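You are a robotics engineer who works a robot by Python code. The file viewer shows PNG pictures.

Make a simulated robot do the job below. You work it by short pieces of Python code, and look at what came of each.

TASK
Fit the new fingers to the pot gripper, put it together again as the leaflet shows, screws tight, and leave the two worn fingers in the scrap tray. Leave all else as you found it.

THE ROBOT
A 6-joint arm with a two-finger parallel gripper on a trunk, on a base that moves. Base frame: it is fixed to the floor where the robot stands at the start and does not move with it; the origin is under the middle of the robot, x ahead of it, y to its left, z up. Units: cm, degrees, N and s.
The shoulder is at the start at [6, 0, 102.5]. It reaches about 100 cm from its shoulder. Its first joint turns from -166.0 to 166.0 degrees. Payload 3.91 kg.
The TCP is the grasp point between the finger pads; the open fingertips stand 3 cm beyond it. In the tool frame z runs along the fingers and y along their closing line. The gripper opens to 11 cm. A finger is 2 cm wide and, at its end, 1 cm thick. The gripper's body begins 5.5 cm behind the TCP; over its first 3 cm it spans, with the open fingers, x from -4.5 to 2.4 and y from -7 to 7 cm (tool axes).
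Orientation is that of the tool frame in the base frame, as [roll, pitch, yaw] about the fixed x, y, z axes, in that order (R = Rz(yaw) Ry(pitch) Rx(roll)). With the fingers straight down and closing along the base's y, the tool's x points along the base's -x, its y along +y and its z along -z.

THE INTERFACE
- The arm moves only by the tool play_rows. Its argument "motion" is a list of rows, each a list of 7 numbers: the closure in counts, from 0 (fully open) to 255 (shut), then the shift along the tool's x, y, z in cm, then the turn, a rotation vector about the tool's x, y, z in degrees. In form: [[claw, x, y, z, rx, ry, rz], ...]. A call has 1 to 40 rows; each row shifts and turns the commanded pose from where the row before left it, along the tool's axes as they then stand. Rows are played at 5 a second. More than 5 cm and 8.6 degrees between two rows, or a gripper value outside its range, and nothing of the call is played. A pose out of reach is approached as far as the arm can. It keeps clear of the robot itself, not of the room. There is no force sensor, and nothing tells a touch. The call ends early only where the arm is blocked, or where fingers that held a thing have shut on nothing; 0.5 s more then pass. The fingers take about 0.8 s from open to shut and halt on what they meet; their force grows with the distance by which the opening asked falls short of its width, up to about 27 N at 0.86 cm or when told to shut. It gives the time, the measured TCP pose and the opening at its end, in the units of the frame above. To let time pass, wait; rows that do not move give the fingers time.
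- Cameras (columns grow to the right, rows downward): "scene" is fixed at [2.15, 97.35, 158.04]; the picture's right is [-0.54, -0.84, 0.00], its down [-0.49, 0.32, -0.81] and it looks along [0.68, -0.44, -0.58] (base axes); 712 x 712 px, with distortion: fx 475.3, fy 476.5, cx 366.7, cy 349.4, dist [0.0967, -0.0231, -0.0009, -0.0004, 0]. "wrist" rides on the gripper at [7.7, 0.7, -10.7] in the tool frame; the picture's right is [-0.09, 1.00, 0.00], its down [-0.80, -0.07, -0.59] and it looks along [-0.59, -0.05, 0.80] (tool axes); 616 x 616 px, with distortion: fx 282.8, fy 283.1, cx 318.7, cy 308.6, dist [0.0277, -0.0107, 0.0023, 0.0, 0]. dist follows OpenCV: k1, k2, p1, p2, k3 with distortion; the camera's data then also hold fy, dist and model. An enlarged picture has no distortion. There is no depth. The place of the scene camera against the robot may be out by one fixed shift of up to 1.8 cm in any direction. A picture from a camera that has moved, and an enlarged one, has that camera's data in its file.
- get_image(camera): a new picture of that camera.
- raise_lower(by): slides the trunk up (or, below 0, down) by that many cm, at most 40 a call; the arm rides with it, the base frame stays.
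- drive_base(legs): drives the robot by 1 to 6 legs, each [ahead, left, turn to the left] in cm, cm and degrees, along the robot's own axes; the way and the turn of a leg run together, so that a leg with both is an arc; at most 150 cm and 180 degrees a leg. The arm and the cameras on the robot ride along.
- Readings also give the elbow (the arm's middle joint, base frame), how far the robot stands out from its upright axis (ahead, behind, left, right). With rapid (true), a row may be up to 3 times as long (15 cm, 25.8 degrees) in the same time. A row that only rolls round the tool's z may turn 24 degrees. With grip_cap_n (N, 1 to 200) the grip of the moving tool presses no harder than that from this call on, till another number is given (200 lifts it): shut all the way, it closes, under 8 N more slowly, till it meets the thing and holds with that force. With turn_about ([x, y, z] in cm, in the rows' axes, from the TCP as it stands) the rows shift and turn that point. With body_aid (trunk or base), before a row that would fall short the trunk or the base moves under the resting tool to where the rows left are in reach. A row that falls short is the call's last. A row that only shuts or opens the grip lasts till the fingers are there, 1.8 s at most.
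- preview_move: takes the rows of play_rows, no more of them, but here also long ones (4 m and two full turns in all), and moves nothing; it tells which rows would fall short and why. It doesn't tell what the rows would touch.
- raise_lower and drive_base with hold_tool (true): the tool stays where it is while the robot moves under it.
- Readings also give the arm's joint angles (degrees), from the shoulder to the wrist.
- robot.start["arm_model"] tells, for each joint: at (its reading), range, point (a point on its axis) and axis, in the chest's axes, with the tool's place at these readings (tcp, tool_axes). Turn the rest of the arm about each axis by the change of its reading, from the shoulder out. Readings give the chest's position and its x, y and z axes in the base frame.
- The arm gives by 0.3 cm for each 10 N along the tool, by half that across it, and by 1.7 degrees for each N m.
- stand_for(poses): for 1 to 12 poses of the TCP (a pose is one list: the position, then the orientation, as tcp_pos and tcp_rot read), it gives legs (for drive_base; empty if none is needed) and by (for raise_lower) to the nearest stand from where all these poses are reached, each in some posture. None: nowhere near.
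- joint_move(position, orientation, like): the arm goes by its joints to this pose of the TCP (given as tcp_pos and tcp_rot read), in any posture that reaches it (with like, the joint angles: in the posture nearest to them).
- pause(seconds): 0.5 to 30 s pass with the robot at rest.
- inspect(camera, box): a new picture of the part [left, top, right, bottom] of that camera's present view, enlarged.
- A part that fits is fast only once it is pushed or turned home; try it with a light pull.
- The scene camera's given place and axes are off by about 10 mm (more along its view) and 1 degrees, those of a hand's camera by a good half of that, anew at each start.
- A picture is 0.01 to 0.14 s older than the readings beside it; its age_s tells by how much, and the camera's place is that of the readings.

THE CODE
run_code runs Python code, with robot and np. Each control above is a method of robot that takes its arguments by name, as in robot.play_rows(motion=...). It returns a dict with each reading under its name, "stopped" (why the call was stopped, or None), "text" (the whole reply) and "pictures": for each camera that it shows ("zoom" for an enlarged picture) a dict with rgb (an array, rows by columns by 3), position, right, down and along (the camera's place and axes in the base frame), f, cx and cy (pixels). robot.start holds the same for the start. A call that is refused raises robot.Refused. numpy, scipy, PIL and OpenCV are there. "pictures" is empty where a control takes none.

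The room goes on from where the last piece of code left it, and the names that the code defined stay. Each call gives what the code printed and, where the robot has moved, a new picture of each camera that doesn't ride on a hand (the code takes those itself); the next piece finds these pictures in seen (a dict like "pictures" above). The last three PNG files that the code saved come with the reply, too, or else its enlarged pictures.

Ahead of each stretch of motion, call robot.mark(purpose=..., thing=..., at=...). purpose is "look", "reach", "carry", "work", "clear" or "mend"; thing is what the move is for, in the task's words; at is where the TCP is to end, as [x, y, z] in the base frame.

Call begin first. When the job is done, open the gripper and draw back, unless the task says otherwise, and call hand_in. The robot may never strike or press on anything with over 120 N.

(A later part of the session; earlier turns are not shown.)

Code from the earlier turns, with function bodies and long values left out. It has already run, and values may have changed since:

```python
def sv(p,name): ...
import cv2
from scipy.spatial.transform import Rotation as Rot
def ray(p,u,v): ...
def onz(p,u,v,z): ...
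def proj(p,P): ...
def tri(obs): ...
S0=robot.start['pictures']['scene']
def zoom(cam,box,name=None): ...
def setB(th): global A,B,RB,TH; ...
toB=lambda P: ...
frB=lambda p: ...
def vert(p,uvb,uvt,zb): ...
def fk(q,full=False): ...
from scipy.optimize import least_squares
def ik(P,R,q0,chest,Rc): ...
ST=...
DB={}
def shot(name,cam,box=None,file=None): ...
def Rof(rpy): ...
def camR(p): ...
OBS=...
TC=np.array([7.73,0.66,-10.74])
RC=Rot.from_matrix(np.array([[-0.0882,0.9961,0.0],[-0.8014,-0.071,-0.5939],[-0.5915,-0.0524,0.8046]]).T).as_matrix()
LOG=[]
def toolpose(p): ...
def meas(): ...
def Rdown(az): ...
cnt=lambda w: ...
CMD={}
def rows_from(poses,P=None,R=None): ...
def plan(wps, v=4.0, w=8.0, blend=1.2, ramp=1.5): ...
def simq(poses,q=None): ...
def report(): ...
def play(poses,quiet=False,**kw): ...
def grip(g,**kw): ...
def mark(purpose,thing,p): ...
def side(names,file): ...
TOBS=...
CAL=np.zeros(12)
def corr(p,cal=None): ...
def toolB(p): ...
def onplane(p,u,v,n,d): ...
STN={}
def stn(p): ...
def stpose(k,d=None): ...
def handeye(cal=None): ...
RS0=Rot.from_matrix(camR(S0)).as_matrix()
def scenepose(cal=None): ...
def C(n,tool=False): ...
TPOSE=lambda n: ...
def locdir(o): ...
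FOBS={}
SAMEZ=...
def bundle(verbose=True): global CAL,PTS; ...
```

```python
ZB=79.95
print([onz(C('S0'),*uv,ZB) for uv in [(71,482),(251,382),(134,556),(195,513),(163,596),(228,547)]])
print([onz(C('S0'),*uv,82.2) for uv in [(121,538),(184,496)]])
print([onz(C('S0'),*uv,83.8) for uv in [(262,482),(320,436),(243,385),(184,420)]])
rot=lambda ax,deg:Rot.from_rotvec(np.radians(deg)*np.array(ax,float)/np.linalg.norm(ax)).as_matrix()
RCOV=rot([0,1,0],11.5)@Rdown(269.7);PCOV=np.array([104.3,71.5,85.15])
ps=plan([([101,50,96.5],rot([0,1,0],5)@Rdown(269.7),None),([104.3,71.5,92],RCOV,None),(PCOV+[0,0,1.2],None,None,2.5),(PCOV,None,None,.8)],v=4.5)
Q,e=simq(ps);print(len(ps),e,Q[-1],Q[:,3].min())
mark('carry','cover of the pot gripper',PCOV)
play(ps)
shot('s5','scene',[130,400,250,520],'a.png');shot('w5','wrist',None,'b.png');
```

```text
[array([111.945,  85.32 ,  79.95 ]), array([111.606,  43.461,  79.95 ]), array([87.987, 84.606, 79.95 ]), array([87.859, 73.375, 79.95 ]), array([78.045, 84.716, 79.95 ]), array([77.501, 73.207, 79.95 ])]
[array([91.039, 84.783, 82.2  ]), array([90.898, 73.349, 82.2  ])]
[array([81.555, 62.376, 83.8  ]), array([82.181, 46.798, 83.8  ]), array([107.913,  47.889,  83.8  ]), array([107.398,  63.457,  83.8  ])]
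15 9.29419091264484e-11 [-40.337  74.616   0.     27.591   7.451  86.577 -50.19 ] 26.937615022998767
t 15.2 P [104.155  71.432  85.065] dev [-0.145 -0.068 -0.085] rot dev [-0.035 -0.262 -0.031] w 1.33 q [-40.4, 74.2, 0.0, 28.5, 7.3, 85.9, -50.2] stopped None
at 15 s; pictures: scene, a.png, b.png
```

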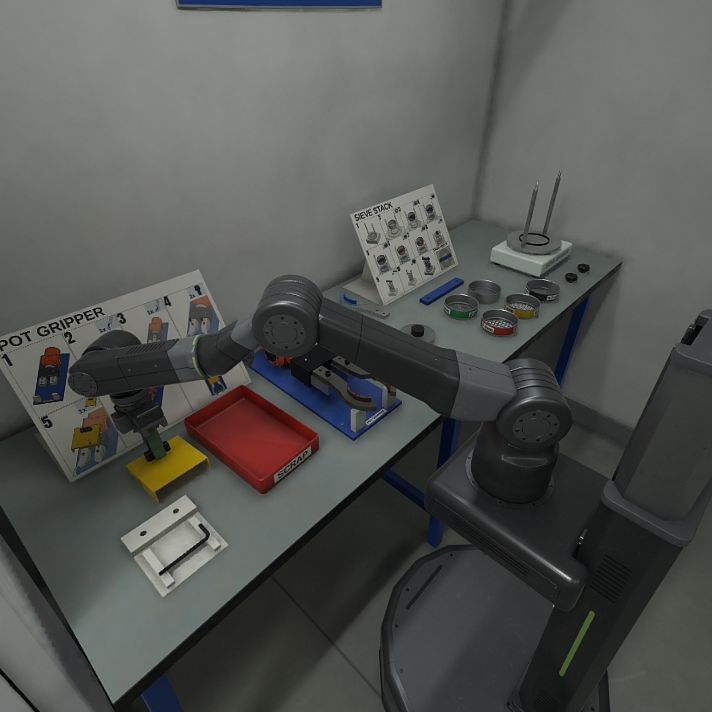

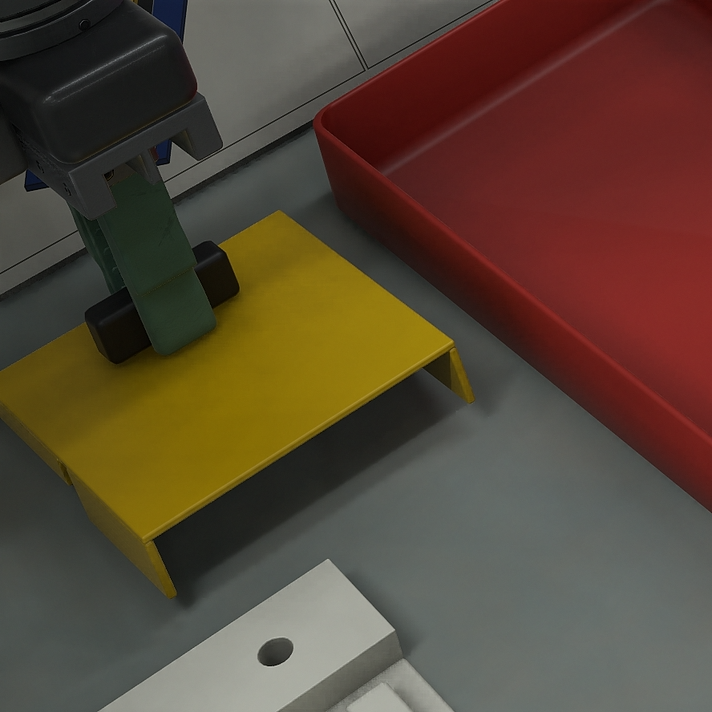

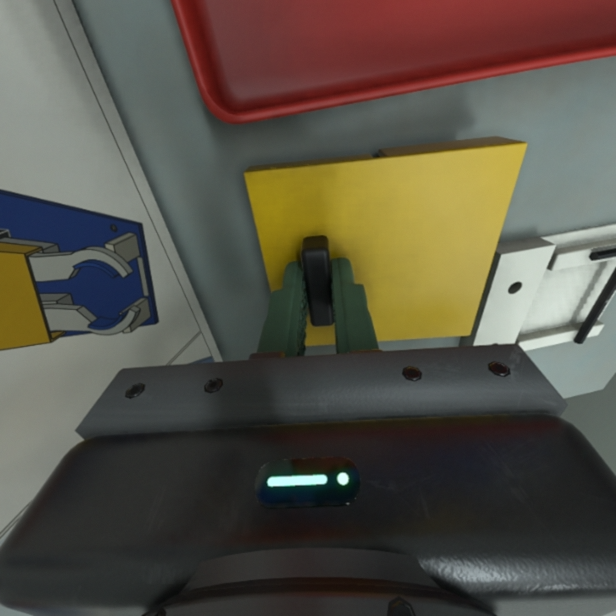

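```python
shot('s5a','scene',[115,440,185,510],'a.png');shot('w5a','wrist',[486,220,616,350],'b.png');shot('s5b','scene',[140,488,230,578],'c.png');print(ST['text'])
```

```text
clock: 15.2
tcp_pos: [83.43, 94.96, 85.14]
tcp_rot: [168.7, -0.1, -76.0]
gripper_width: 1.33
joint angles: [-40.4, 74.2, 0.0, 28.5, 7.3, 85.9, -50.2]
elbow: [62.4, 71.73, 118.96]
joints allow a turn about the tool's z of: [220.0, -120.0]
trunk travel left (down, up): [-44.0, 10.0]
robot x, y, heading: [33.98, 37.3, 14.5]
stands out: [72.3, 28.0, 53.0, 28.0]
chest position: [33.75, 37.67, 102.42]
chest axes: [[0.9682, 0.2502, -0.0018], [-0.2502, 0.9682, -0.0018], [0.0013, 0.0022, 1.0]]
at 15 s; pictures: a.png, b.png, c.png
```

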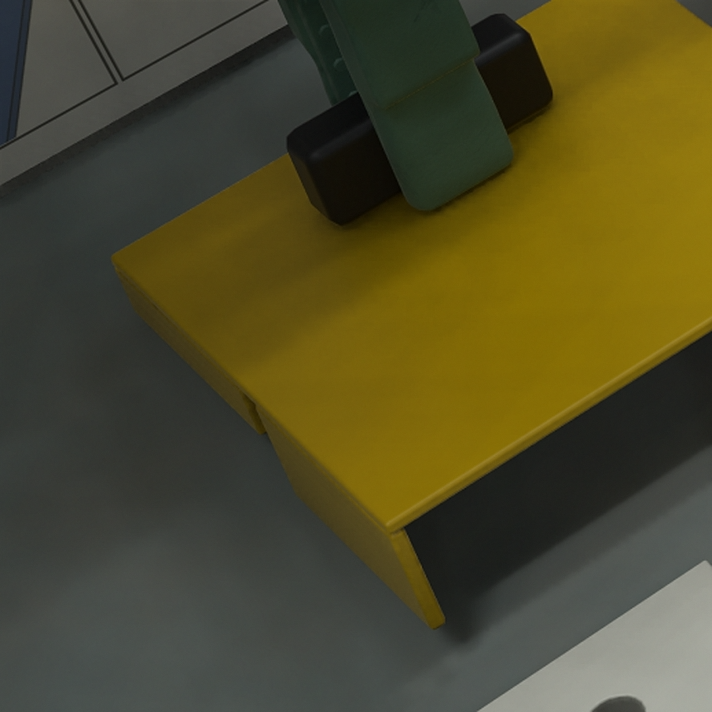

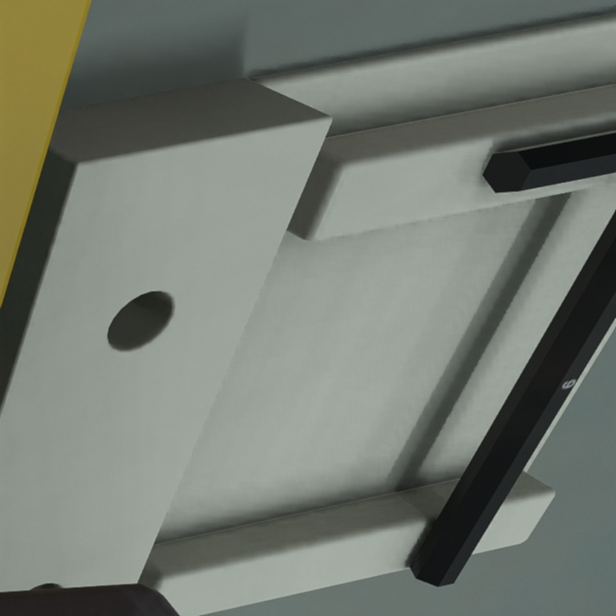

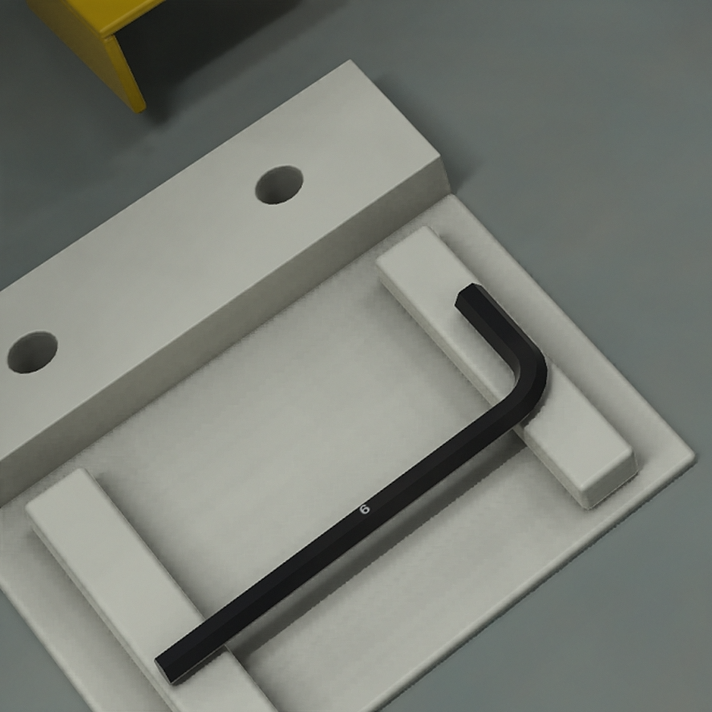

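```python
OBS['holeR']=[('w5a',141,321),('s5b',279,184.5)]
OBS['blkFR']=[('w5a',331,117),('s5b',441,155.5)]
OBS['blkBR']=[('w5a',77,163),('s5b',351,60)]
OBS['six']=[('w5a',569,384),('s5b',364.5,509.5),('Z3',362.5,380.5)]
SAMEZ.append(['holeR','blkFR','blkBR'])
shot('w5b','wrist',[470,60,600,190]);shot('w5e','wrist',[440,200,600,360]);side(['w5b','w5e'],'a.png')
FOBS['cFR']=[('w5b',271,397),('s5',454,342),('s4a',612,64)]
FOBS['cFL']=[('w5e',122,520),('s5',143,540),('s5a',390,529),('s4a',264,276)]
bundle(['holeR','blkFR','blkBR','six','cFR','cFL','covFR','f1h1'])
zk=PTS['six'][2]
print('rail',vert(C('Z3'),(215,690),(211,668),zk-1.3), vert(C('s5b'),(450,194),(441,155.5),zk-1.3))
print('rail corner',tri([(C('w5a'),310,239),(C('s5b'),376,262)]),tri([(C('w5a'),288,232),(C('s5b'),382,281)]))
print('key end',tri([(C('w5a'),507,174),(C('s5b'),467,297)]))
for uv in [(138,562),(362,380),(476,141)]: print(onz(C('Z3'),*uv,zk-.3))
print('holeL',onz(C('s5b'),32,352,PTS['holeR'][2]))
print('screws',onz(C('s4a'),283,380,88.95),onz(C('s4a'),479,258,88.95))
```

```text
CAL [ 0.017 -0.012 -0.285  0.133 -0.132  0.12  -0.56  -0.518  0.741 -0.027  0.74  -0.414] cost 22.87497788753771
sd  [0.047 0.059 0.111 0.076 0.083 0.086 0.229 0.242 0.159 0.11  0.115 0.095]
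covFR [89.574 26.297 89.7  ] [('Z1', [-0.1, -0.5]), ('w1a', [0.6, 0.4]), ('w2a', [0.2, 0.3]), ('w2b', [0.1, 1.4]), ('w3b', [0.2, -1.7])]
f1h1 [111.005  11.366  81.175] [('Z2', [0.1, 0.1]), ('w1c', [0.1, 0.1])]
holeR [89.521 75.792 81.409] [('w5a', [-0.4, 0.4]), ('s5b', [0.9, 0.2])]
blkFR [87.548 72.831 81.387] [('w5a', [0.2, -0.3]), ('s5b', [-0.6, -0.0])]
blkBR [91.475 72.807 81.383] [('w5a', [0.0, 0.3]), ('s5b', [0.3, -0.2])]
six [80.638 78.853 81.657] [('w5a', [-0.1, 0.3]), ('s5b', [0.1, -0.3]), ('Z3', [0.3, 0.3])]
cFR [5.532 9.49  3.21 ] [('w5b', [0.0, -0.2]), ('s5', [-0.7, 0.2]), ('s4a', [0.2, 0.0])]
cFL [-5.544  9.572  3.24 ] [('w5e', [0.3, -0.5]), ('s5', [1.3, 0.6]), ('s5a', [-1.1, -0.3]), ('s4a', [-0.3, -0.2])]
rail 0.6704095084895414 1.4096987423146317
rail corner (array([86.43 , 75.258, 80.934]), [0.014, 0.014]) (array([86.283, 75.361, 80.45 ]), [0.037, 0.037])
key end (array([83.824, 74.454, 81.338]), [0.004, 0.004])
[80.618 83.525 81.357]
[80.872 78.796 81.357]
[83.863 74.474 81.357]
holeL [89.568 81.793 81.409]
screws [91.785 35.033 88.95 ] [91.781 28.64  88.95 ]
at 15 s; pictures: a.png
```

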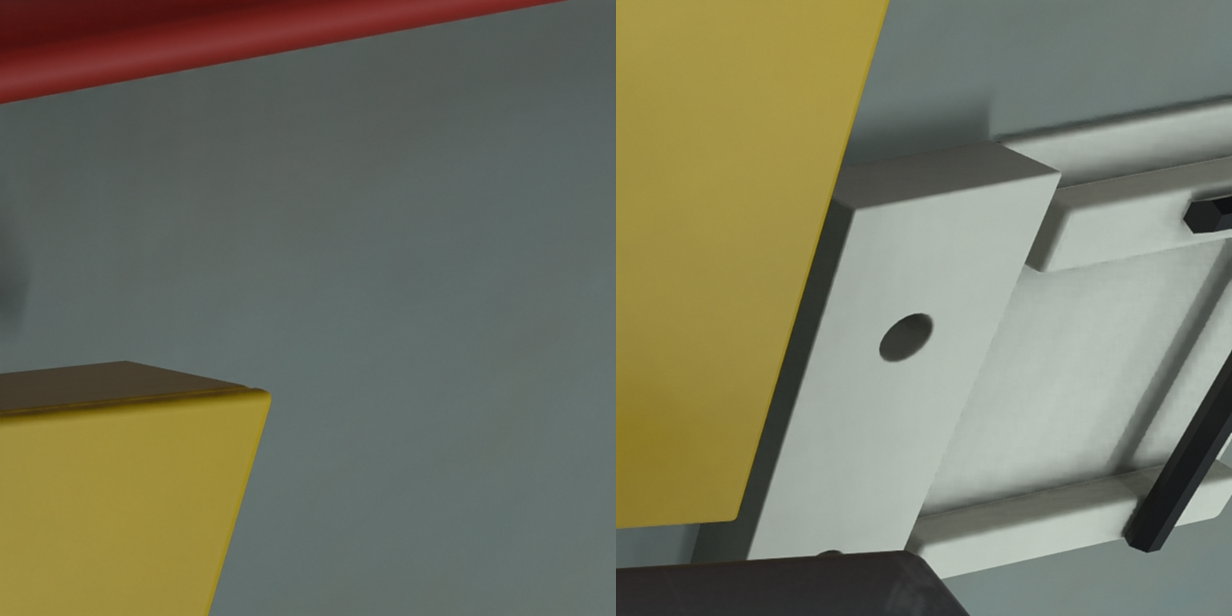

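```python
def shotn(name,cam,box,n=6):
    p=shot(name,cam,box);acc=p['rgb'].astype(float)
    for i in range(n-1): acc+=zoom(cam,box)['rgb']
    p['f32']=(acc/n).astype(np.float32);p['rgb']=np.round(acc/n).astype(np.uint8);return p
def look(name,cam,P,size,n=1):
    shot('_t',cam);u,v=proj(C('_t'),P)[0];W=DB['_t']['rgb'].shape[0];del DB['_t']
    u=np.clip(u,size/2,W-size/2);v=np.clip(v,size/2,W-size/2);l,t=int(u-size/2),int(v-size/2)
    return shotn(name,cam,[l,t,l+size,t+size],n)
def gam(im,hi=120,g=.6): return (np.clip(np.asarray(im,float)/hi,0,1)**g*255).astype(np.uint8)
def ortho(n,P,half,px=500,e1=(0,-1,0),e2=(-1,0,0),tool=False):
    # view of a plane through P: picture right = e1, picture down = e2 (default: from above, bench rear at the top)
    s=(np.arange(px)-(px-1)/2)*2*half/px;U,V=np.meshgrid(s,s)
    X=np.array(P)+U[...,None]*np.array(e1)+V[...,None]*np.array(e2)
    uv=proj(C(n,tool),X.reshape(-1,3)).reshape(px,px,2).astype(np.float32)
    return cv2.remap(DB[n].get('f32',DB[n]['rgb'].astype(np.float32)),uv[...,0],uv[...,1],cv2.INTER_CUBIC)
SL=np.array([91.785,35.033,88.95]);SR=np.array([91.781,28.64,88.95])
look('sL','scene',SL,40,10);look('sR','scene',SR,40,10)
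print(DB['sL']['f'])
side([gam(DB['sL']['f32'],60),gam(DB['sR']['f32'],60)],'a.png')
side([gam(ortho('sL',SL,1),40),gam(ortho('sR',SR,1),40)],'b.png')
```

```text
7668.6
at 15 s; pictures: a.png, b.png
```

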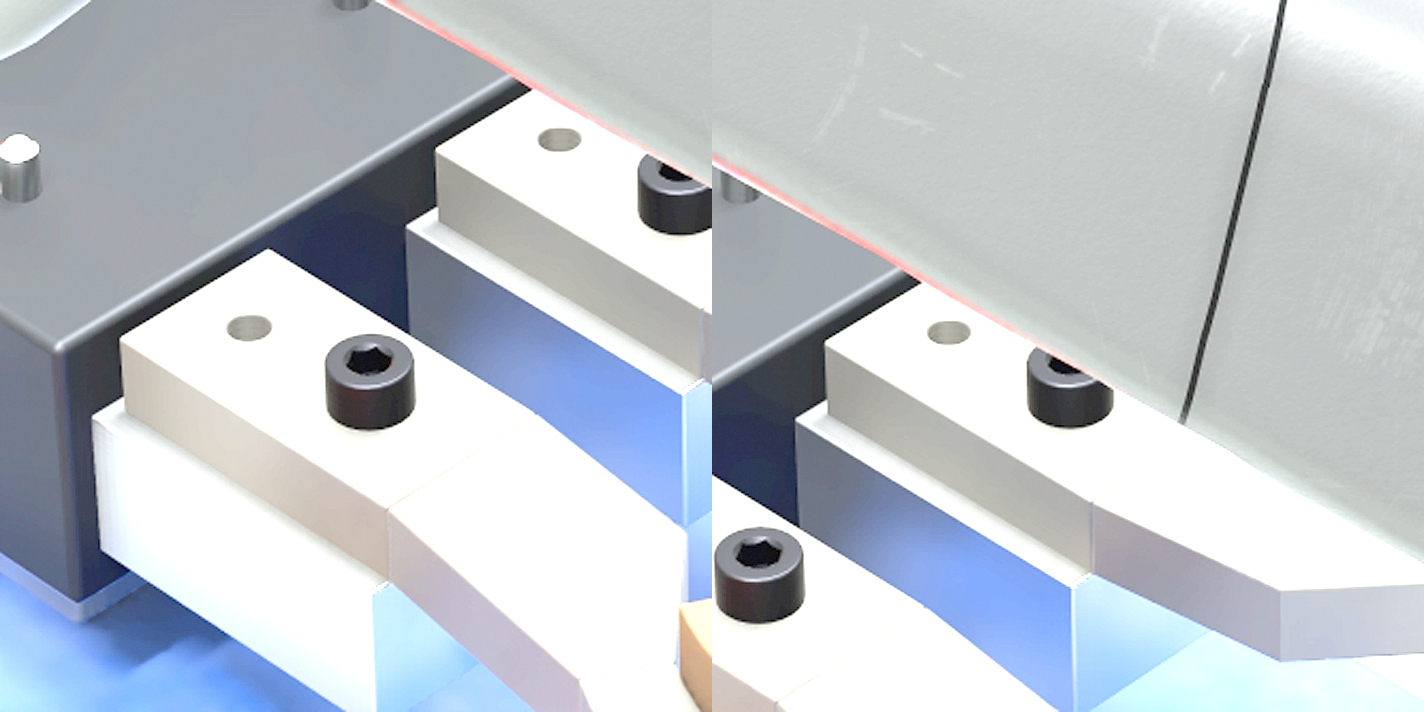

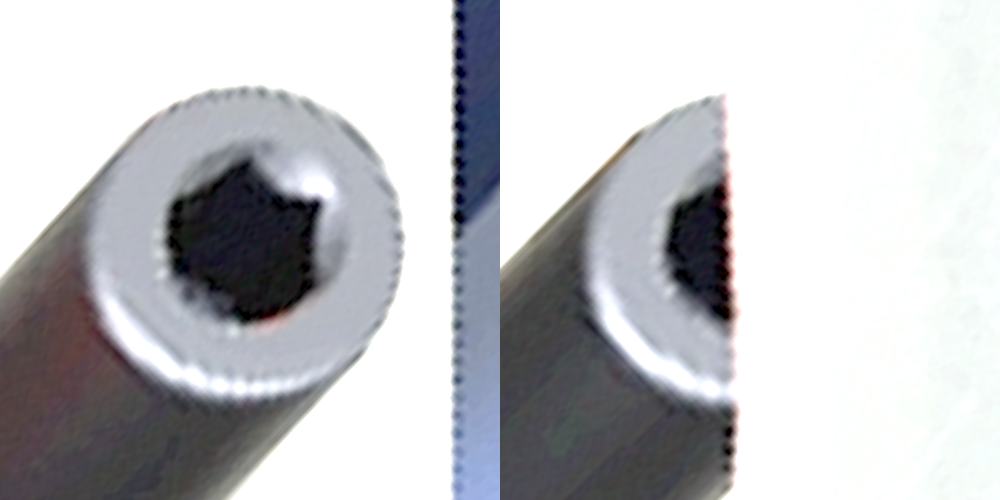

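```python
c30,s30=np.cos(np.radians(30)),.5
# key frame: axes S (bend to short tip), L (bend to free end), N; origin at the short tip
RKT=np.array([[0,-1,0],[-c30,0,-s30],[s30,0,-c30]]).T
KLEN=3.2;KR=6.4;KD=0.42
PKT=np.array([-KLEN,KR,0])-RKT[:,2]*(3-KD)
def keyR(lam):
    L=np.array([np.cos(np.radians(lam)),np.sin(np.radians(lam)),0]);S=np.array([0,0,-1.]);return np.stack([S,L,np.cross(S,L)],1)
def keytool(tip,Rk): return np.array(tip)+Rk@PKT,Rk@RKT
KREST=(np.array([83.84,74.46,81.35]),rot([0,0,1],-.3))
Pk,Rk=keytool(*KREST);print(Pk,Rk)
ps=plan([(PCOV-RCOV[:,2]*4,None,None),(Pk-Rk[:,2]*5,Rk,None),(Pk,None,None),(Pk+[0,0,8],None,None)]+[(*keytool(SL+[0,0,3],keyR(-60)),None)])
Q,e=simq(ps);print(e);print(Q[::3].round(0))
for S in (SL,SR):
    Q2,e=simq([(*keytool(S,keyR(l)),0) for l in range(-60,61,15)],Q[-1]);print(e,Q2.round(0))
    Q2,e=simq([(*keytool(S,keyR(l)),0) for l in range(-60,-131,-15)],Q[-1]);print(e,Q2.round(0))
```

```text
[79.384 80.883 83.584] [[-0.005 -0.866  0.5  ]
 [-1.     0.005 -0.003]
 [ 0.    -0.5   -0.866]]
2.2472432367944877
[[ -40.   74.    0.   27.    7.   88.  -50.]
 [ -49.   61.    0.   51.   -0.   68.  -41.]
 [ -63.   54.    0.   73.  -20.   47.  -13.]
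 [ -73.   55.    0.   83.  -44.   42.   17.]
 [ -72.   50.    0.   83.  -42.   44.   15.]
 [ -65.   42.    0.   97.  -44.   31.   34.]
 [ -54.   35.    0.  111.  -64.   13.   67.]
 [ -31.   30.    0.  115. -151.   -2.  156.]
 [ -34.   29.    0.  123.  -19.  -15.   49.]
 [ -17.   30.    0.  128.  -34.  -30.   73.]
 [  -2.   32.    0.  129.  -43.  -41.   91.]
 [   8.   34.    0.  128.  -47.  -47.  105.]]
1.1109495326583866e-10 [[   8.   39.    0.  128.  -43.  -50.  100.]
 [  16.   42.    0.  122.  -71.  -53.  108.]
 [  20.   45.    0.  113.  -93.  -59.  116.]
 [  20.   48.    0.  103. -110.  -66.  121.]
 [  19.   52.    0.   93. -122.  -75.  124.]
 [  16.   55.    0.   84. -131.  -85.  125.]
 [  12.   59.    0.   75. -140.  -94.  123.]
 [   8.   61.    0.   68. -147. -103.  119.]
 [   3.   63.    0.   62. -155. -110.  113.]]
4.262921340206221e-11 [[  8.  39.   0. 128. -43. -50. 100.]
 [ -4.  37.   0. 131. -13. -49.  93.]
 [-16.  35.   0. 130.  19. -46.  85.]
 [-24.  34.   0. 125.  51. -45.  72.]
 [-29.  34.   0. 119.  77. -50.  60.]]
2.6459532808776045e-12 [[  21.   40.    0.  126.  -59.  -52.  104.]
 [  27.   43.    0.  118.  -84.  -56.  112.]
 [  29.   46.    0.  108. -103.  -63.  119.]
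 [  28.   50.    0.   98. -117.  -71.  123.]
 [  26.   53.    0.   89. -127.  -80.  124.]
 [  22.   57.    0.   80. -136.  -90.  123.]
 [  18.   60.    0.   72. -144.  -99.  120.]
 [  14.   62.    0.   66. -152. -106.  115.]
 [   9.   63.    0.   61. -160. -113.  109.]]
1.1460985027760949e-10 [[ 21.  40.   0. 126. -59. -52. 104.]
 [ 11.  38.   0. 131. -30. -50.  96.]
 [ -1.  36.   0. 132.   1. -48.  90.]
 [-12.  35.   0. 129.  34. -46.  80.]
 [-19.  33.   0. 124.  63. -47.  66.]]
at 15 s; pictures: none, as the robot has not moved
```

```python
mark('clear','cover of the pot gripper',PCOV-RCOV[:,2]*4)
grip(cnt(3.0))
shot('w6b','wrist',[470,60,600,190]);shot('w6e','wrist',[440,200,600,360])
mark('reach','hex key',Pk)
ps=plan([(PCOV-RCOV[:,2]*4.5,None,None,2.5),(Pk-Rk[:,2]*6+[2,0,1],Rk,cnt(1.4)),(Pk-Rk[:,2]*2.2,None,None,2.5)],v=4.5)
print(simq(ps)[1],len(ps))
play(ps)
shot('w7','wrist',None,'a.png');shot('s7','scene',[130,490,240,600],'b.png');side(['w6b','w6e'],'c.png')
```

```text
t 16.0 P [104.101  71.395  85.069] dev [-0.199 -0.105 -0.081] rot dev [-0.08  -0.234 -0.027] w 3.03 q [-40.4, 74.1, 0.0, 28.6, 7.2, 85.9, -50.2] stopped None
1.331744944506102e-10 12
t 19.3 P [78.181 80.741 85.411] dev [-0.103 -0.148 -0.078] rot dev [-0.232 -0.033  0.087] w 1.53 q [-73.5, 55.8, 0.0, 83.5, -46.4, 41.9, 19.6] stopped None
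at 19 s; pictures: scene, a.png, b.png, c.png
```

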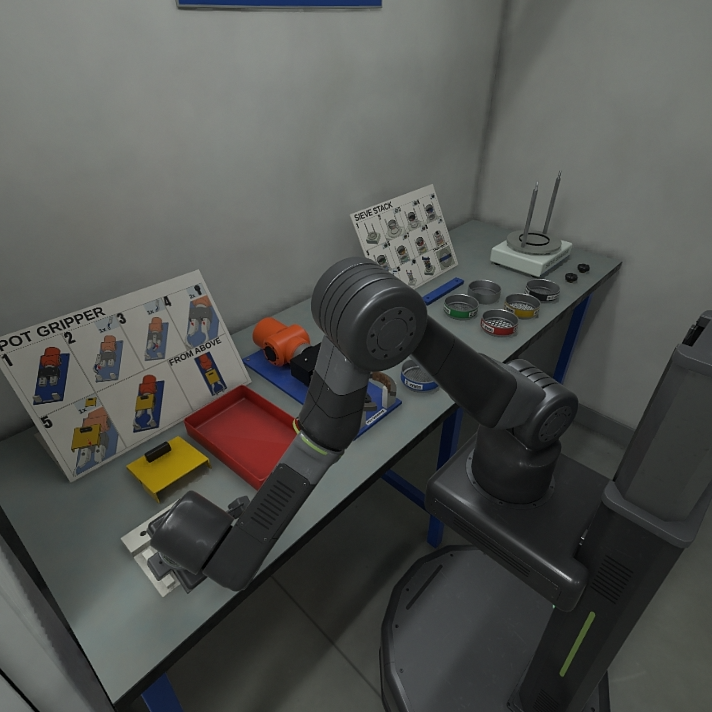

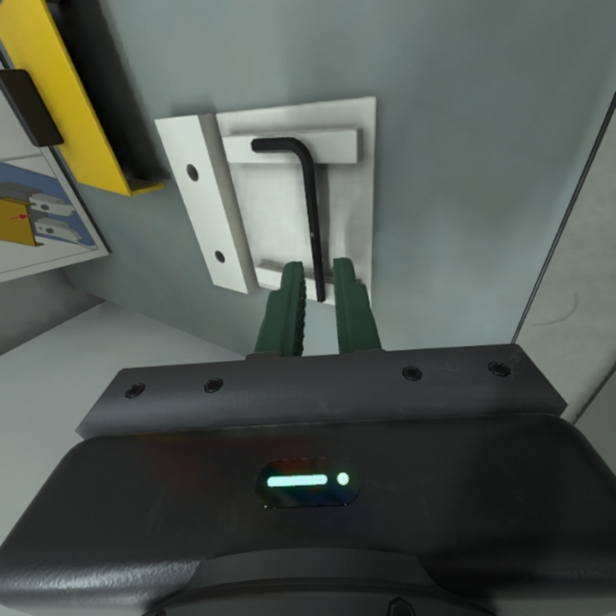

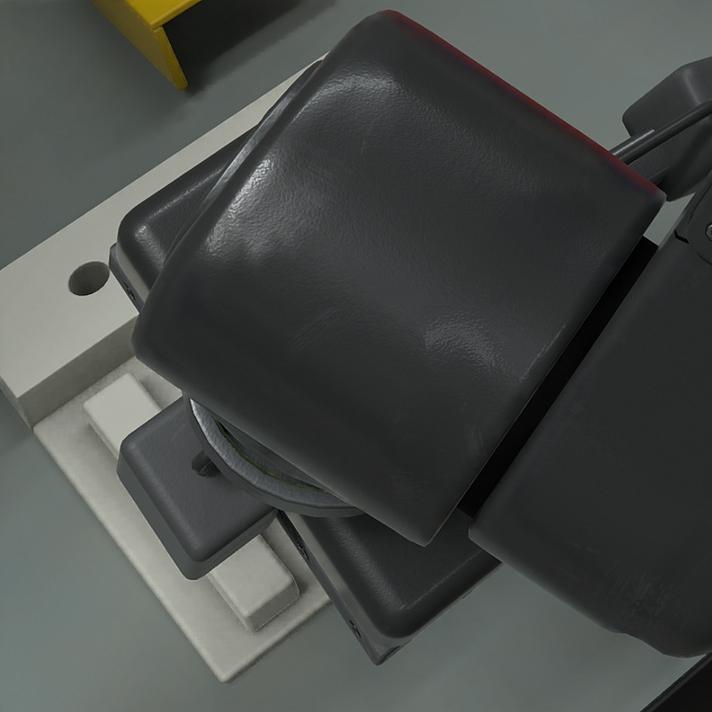

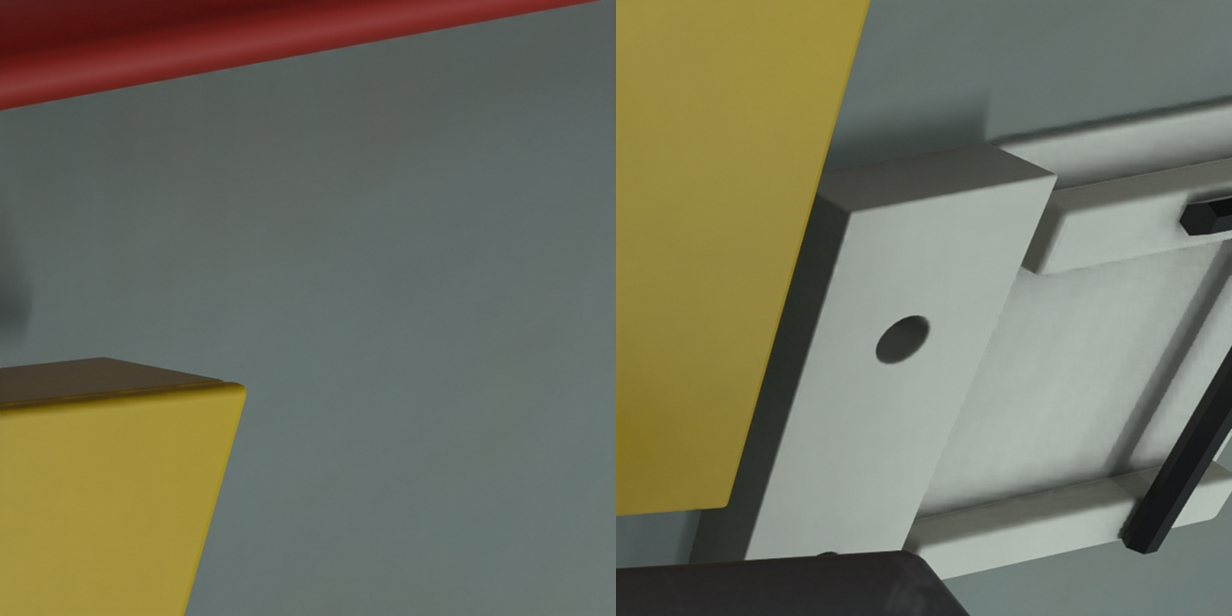

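```python
shotn('w7a','wrist',[145,95,295,245],2);shotn('w7b','wrist',[235,85,385,235],2);shotn('w7c','wrist',[265,215,375,325],2);shotn('w7d','wrist',[190,200,300,310],2)
side(['w7a','w7b'],'a.png');side(['w7c','w7d'],'b.png')
```

```text
at 19 s; pictures: a.png, b.png
```

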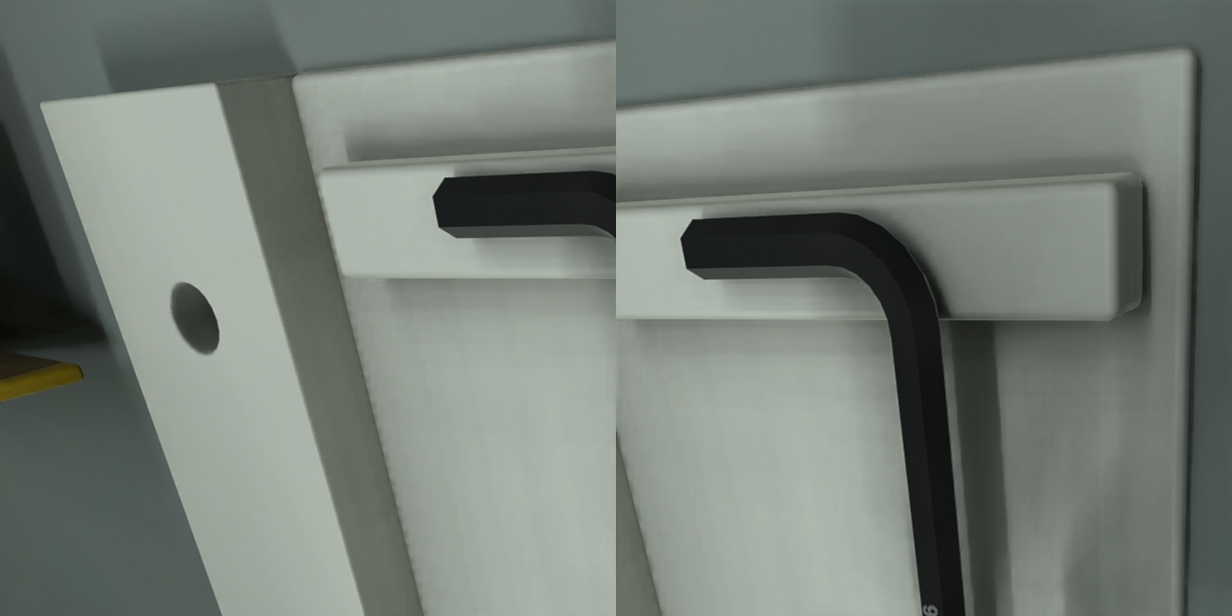

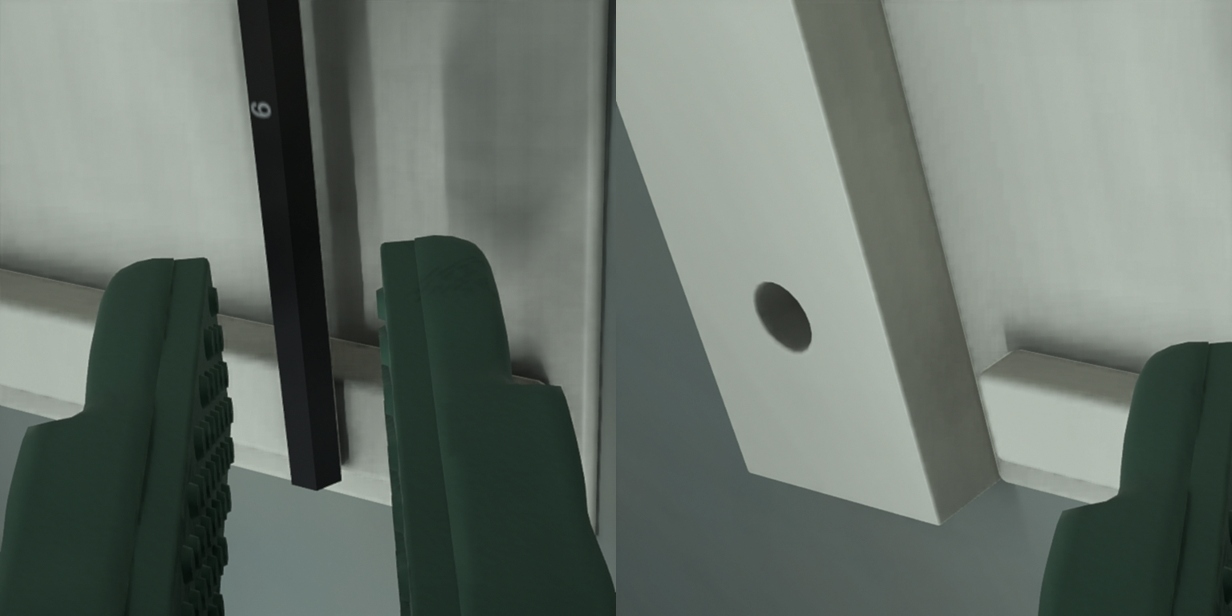

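```python
OBS['holeR']+=[('w7a',195,318)]
OBS['blkFR']+=[('w7a',216,84)]
OBS['blkBR']+=[('w7a',40,102)]
OBS['six']+=[('w7c',261,110)]
OBS['holeL']=[('w7d',167,317),('s5b',32,352),('s7',89,278)]
OBS['blkFL']=[('w7d',324,525),('s7',18,399)]
OBS['blkFLb']=[('w7d',383,480),('s7',31,429)]
OBS['blkFRb']=[('w7a',293,75),('s5b',450,194),('w5a',256,79)]
SAMEZ[-1]+=['holeL','blkFL']
TOBS+=[(('w7c',207,258),(.95,-.77,3)),(('w7c',381,243),(.95,.77,3))]
bundle(['holeR','holeL','blkFR','blkBR','blkFL','blkFLb','blkFRb','six','covFR','f1h1'])
def keymodel(klen=None):
    klen=KLEN if klen is None else klen
    r=.3464;segs=[];an=np.radians(np.arange(7)*60)
    tip=np.stack([0*an,r*np.cos(an),r*np.sin(an)],1);end=np.stack([-klen+r*np.cos(an),9.06+0*an,r*np.sin(an)],1)
    for i in range(6):
        segs+=[(tip[i],tip[i+1]),(end[i],end[i+1]),(tip[i],tip[i]+[-2,0,0]),(end[i],end[i]+[0,-7.8,0])]
    return np.array(segs)
def draw(n,segs,im=None,col=(255,0,0),tool=False):
    im=(DB[n]['rgb'] if im is None else im).copy();uv=proj(C(n,tool),np.array(segs).reshape(-1,3)).reshape(-1,2,2)
    for a,b in uv: cv2.line(im,tuple(np.round(a*16).astype(int)),tuple(np.round(b*16).astype(int)),col,1,cv2.LINE_AA,4)
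    return im
KREST=(np.array([PTS['six'][0]+3.2-.02,74.46,PTS['six'][2]-.3]),rot([0,0,1],-.3))
sg=keymodel()@KREST[1].T+KREST[0]
side([draw('w7b',sg,gam(DB['w7b']['rgb'],200)),draw('w7c',sg,gam(DB['w7c']['rgb'],200))],'a.png')
side([draw('Z3',sg,gam(DB['Z3']['rgb'],200)),draw('w5a',sg,gam(DB['w5a']['rgb'],200))],'b.png')
P,R=TPOSE('w7');print(P,CMD['P'],R.T@(PTS['six']-[0,0,.3]-P))
print(tri([(C('w7d'),404,349),(C('s5b'),92,478)]),onz(C('w7c'),340,385,PTS['six'][2]-.6),onz(C('w7c'),340,337,PTS['six'][2]-1.4))
```

```text
CAL [ 0.017  0.006 -0.328  0.133 -0.139  0.142 -0.578 -0.575  0.684 -0.039  0.753 -0.369] cost 30.15558013717864
sd  [0.043 0.048 0.083 0.071 0.07  0.07  0.206 0.216 0.126 0.103 0.1   0.082]
covFR [89.569 26.293 89.744] [('Z1', [-0.2, -0.5]), ('w1a', [0.6, 0.4]), ('w2a', [0.2, 0.3]), ('w2b', [0.1, 1.4]), ('w3b', [0.2, -1.7])]
f1h1 [110.998  11.349  81.212] [('Z2', [0.1, 0.1]), ('w1c', [0.0, 0.1])]
holeR [89.55  75.809 81.462] [('w5a', [-0.4, 0.1]), ('s5b', [0.8, 0.6]), ('w7a', [-0.4, 0.2])]
blkFR [87.571 72.853 81.438] [('w5a', [0.3, -0.5]), ('s5b', [-0.8, 0.6]), ('w7a', [-0.4, -0.0])]
blkBR [91.512 72.821 81.446] [('w5a', [0.0, 0.3]), ('s5b', [0.0, -0.4]), ('w7a', [0.3, -0.2])]
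six [80.668 78.875 81.713] [('w5a', [0.1, 0.2]), ('s5b', [-0.0, -0.1]), ('Z3', [0.1, 0.5]), ('w7c', [-0.2, -0.2])]
holeL [89.607 81.803 81.448] [('w7d', [-0.6, -0.1]), ('s5b', [0.3, 0.4]), ('s7', [-0.2, 0.5])]
blkFL [87.623 84.783 81.443] [('w7d', [0.4, 0.1]), ('s7', [-0.1, -0.8])]
blkFLb [87.641 84.802 80.088] [('w7d', [1.0, 0.0]), ('s7', [-0.5, -1.5])]
blkFRb [87.517 72.851 80.067] [('w7a', [0.0, -0.0]), ('s5b', [2.7, -0.4]), ('w5a', [-0.4, 1.4])]
[78.176 80.728 85.459] [78.284 80.889 85.49 ] [ 1.821 -0.132  4.762]
(array([86.501, 82.29 , 80.346]), [0.109, 0.109]) [80.394 82.425 81.113] [80.826 82.297 80.313]
at 19 s; pictures: a.png, b.png
```

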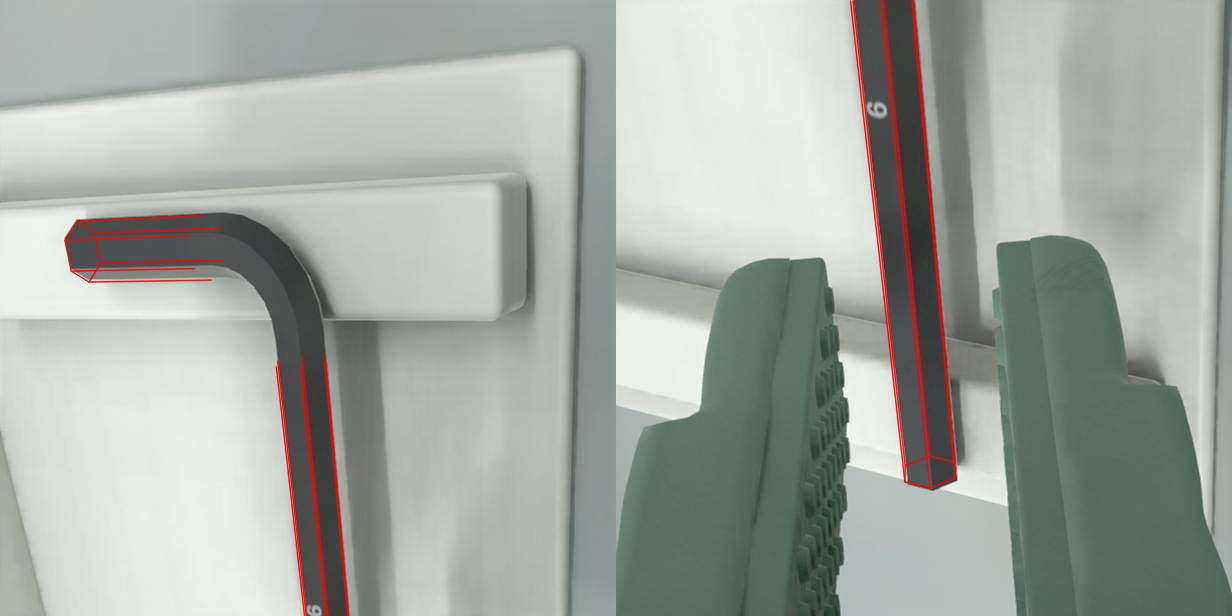

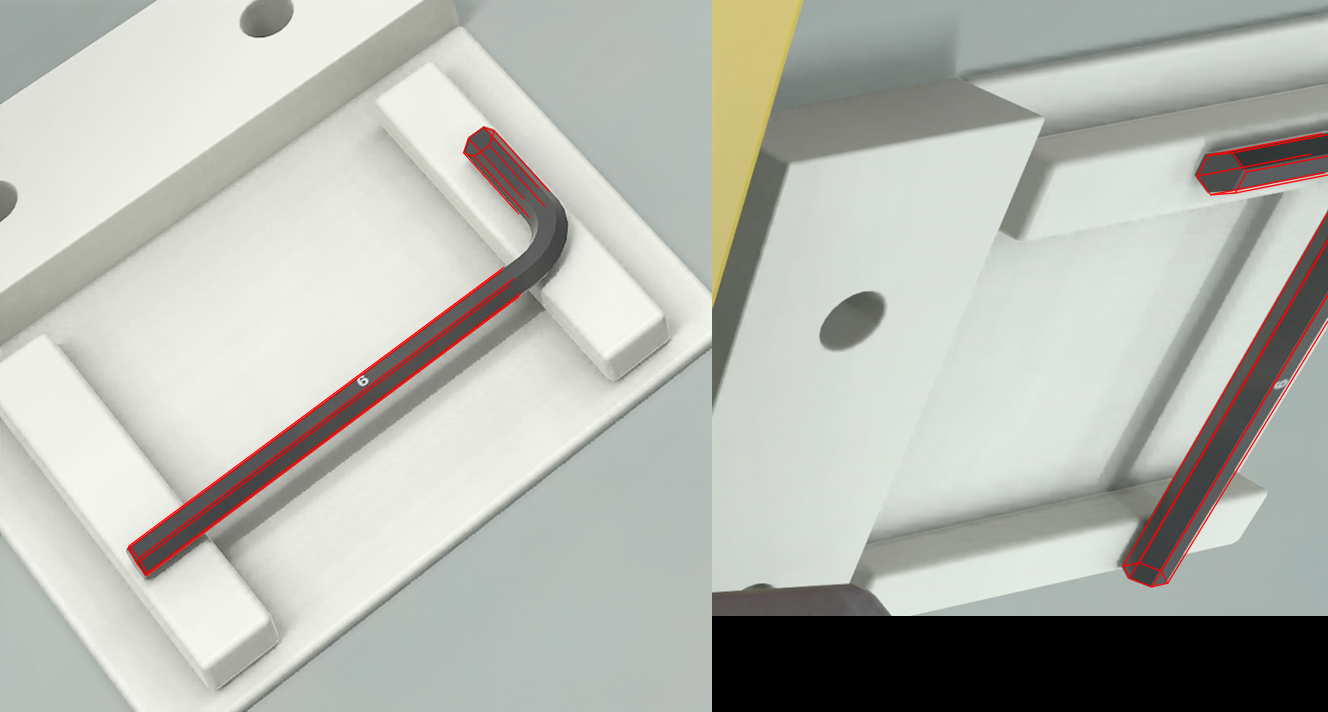

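```python
R=CMD['R'];Pg=CMD['P']+R@np.array([-0.25,-0.14,2.26])
mark('reach','hex key',Pg)
play(plan([(CMD['P']+R@np.array([-0.25,-0.14,1.2]),None,cnt(1.2),1.0),(Pg,None,None,.6)]))
shotn('w8c','wrist',[265,215,375,325],2);shotn('w8b','wrist',[235,85,385,235],2)
side([draw('w8b',sg,gam(DB['w8b']['rgb'],200)),draw('w8c',sg,gam(DB['w8c']['rgb'],200))],'a.png')
P,R=TPOSE('w8c');print(P,CMD['P'],R.T@(PTS['six']-[0,0,.3]-P))
```

```text
t 20.6 P [79.312 80.932 83.696] dev [-0.224 -0.2    0.093] rot dev [-0.254 -0.009  0.075] w 1.22 q [-72.2, 58.2, 0.0, 82.2, -47.5, 40.6, 19.9] stopped None
[79.371 80.949 83.737] [79.536 81.133 83.602] [2.056 0.038 2.675]
at 21 s; pictures: scene, a.png
```

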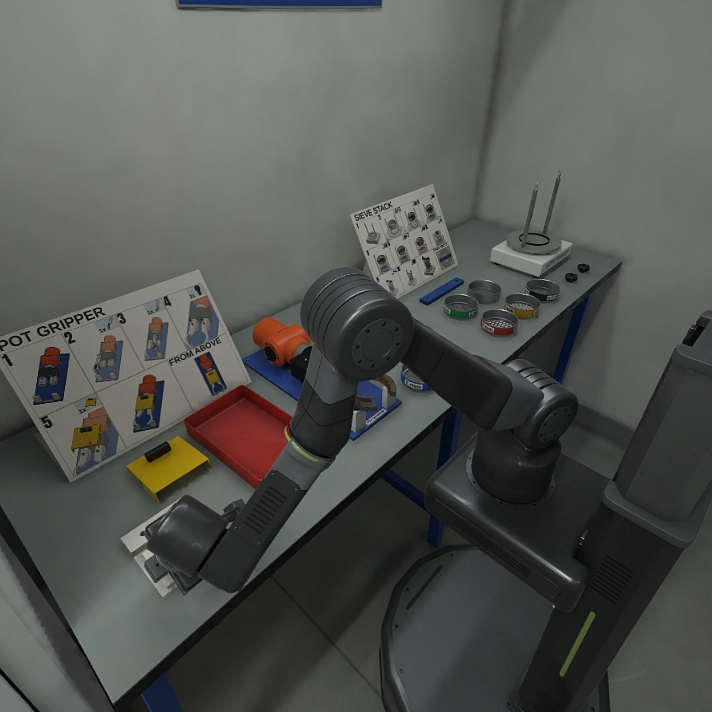

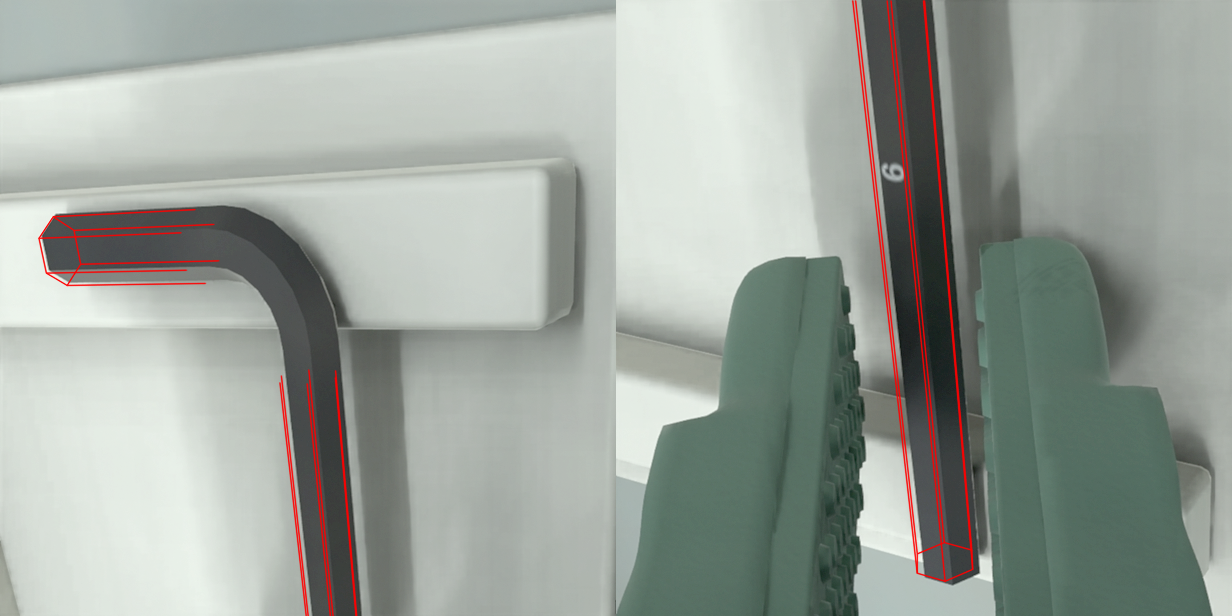

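```python
grip(255)
shotn('w9c','wrist',[265,215,375,325],2);shotn('w9b','wrist',[235,85,385,235],2)
side([draw('w9b',sg,gam(DB['w9b']['rgb'],200)),draw('w9c',sg,gam(DB['w9c']['rgb'],200))],'a.png')
P,R=TPOSE('w9c');print(P,CMD['P'],R.T@(PTS['six']-[0,0,.3]-P))
KGRASP=(CMD['P'].copy(),CMD['R'].copy())
if 0.3<ST['gripper_width']<0.8:
    mark('carry','hex key',keytool(SL+[0,0,1.5],keyR(-60))[0])
    play(plan([(CMD['P']+[0,0,2],None,None,1.5),(CMD['P']+[0,-5,15],None,None,4.5)]))
    shotn('w10c','wrist',[265,215,375,325],2);shotn('w10b','wrist',[235,85,385,235],2);side([gam(DB['w10b']['rgb'],200),gam(DB['w10c']['rgb'],200)],'b.png')
```

```text
t 21.3 P [79.439 80.964 83.623] dev [-0.097 -0.169  0.021] rot dev [-0.258 -0.083 -0.079] w 0.5 q [-72.2, 58.3, 0.0, 82.0, -47.5, 40.6, 19.8] stopped None
[79.452 80.945 83.682] [79.536 81.133 83.602] [2.052 0.08  2.588]
t 22.9 P [79.5   75.958 98.482] dev [-0.036 -0.174 -0.12 ] rot dev [-0.181 -0.075  0.117] w 0.5 q [-71.3, 39.9, 0.0, 86.6, -38.3, 50.2, 6.0] stopped None
at 23 s; pictures: scene, a.png, b.png
```

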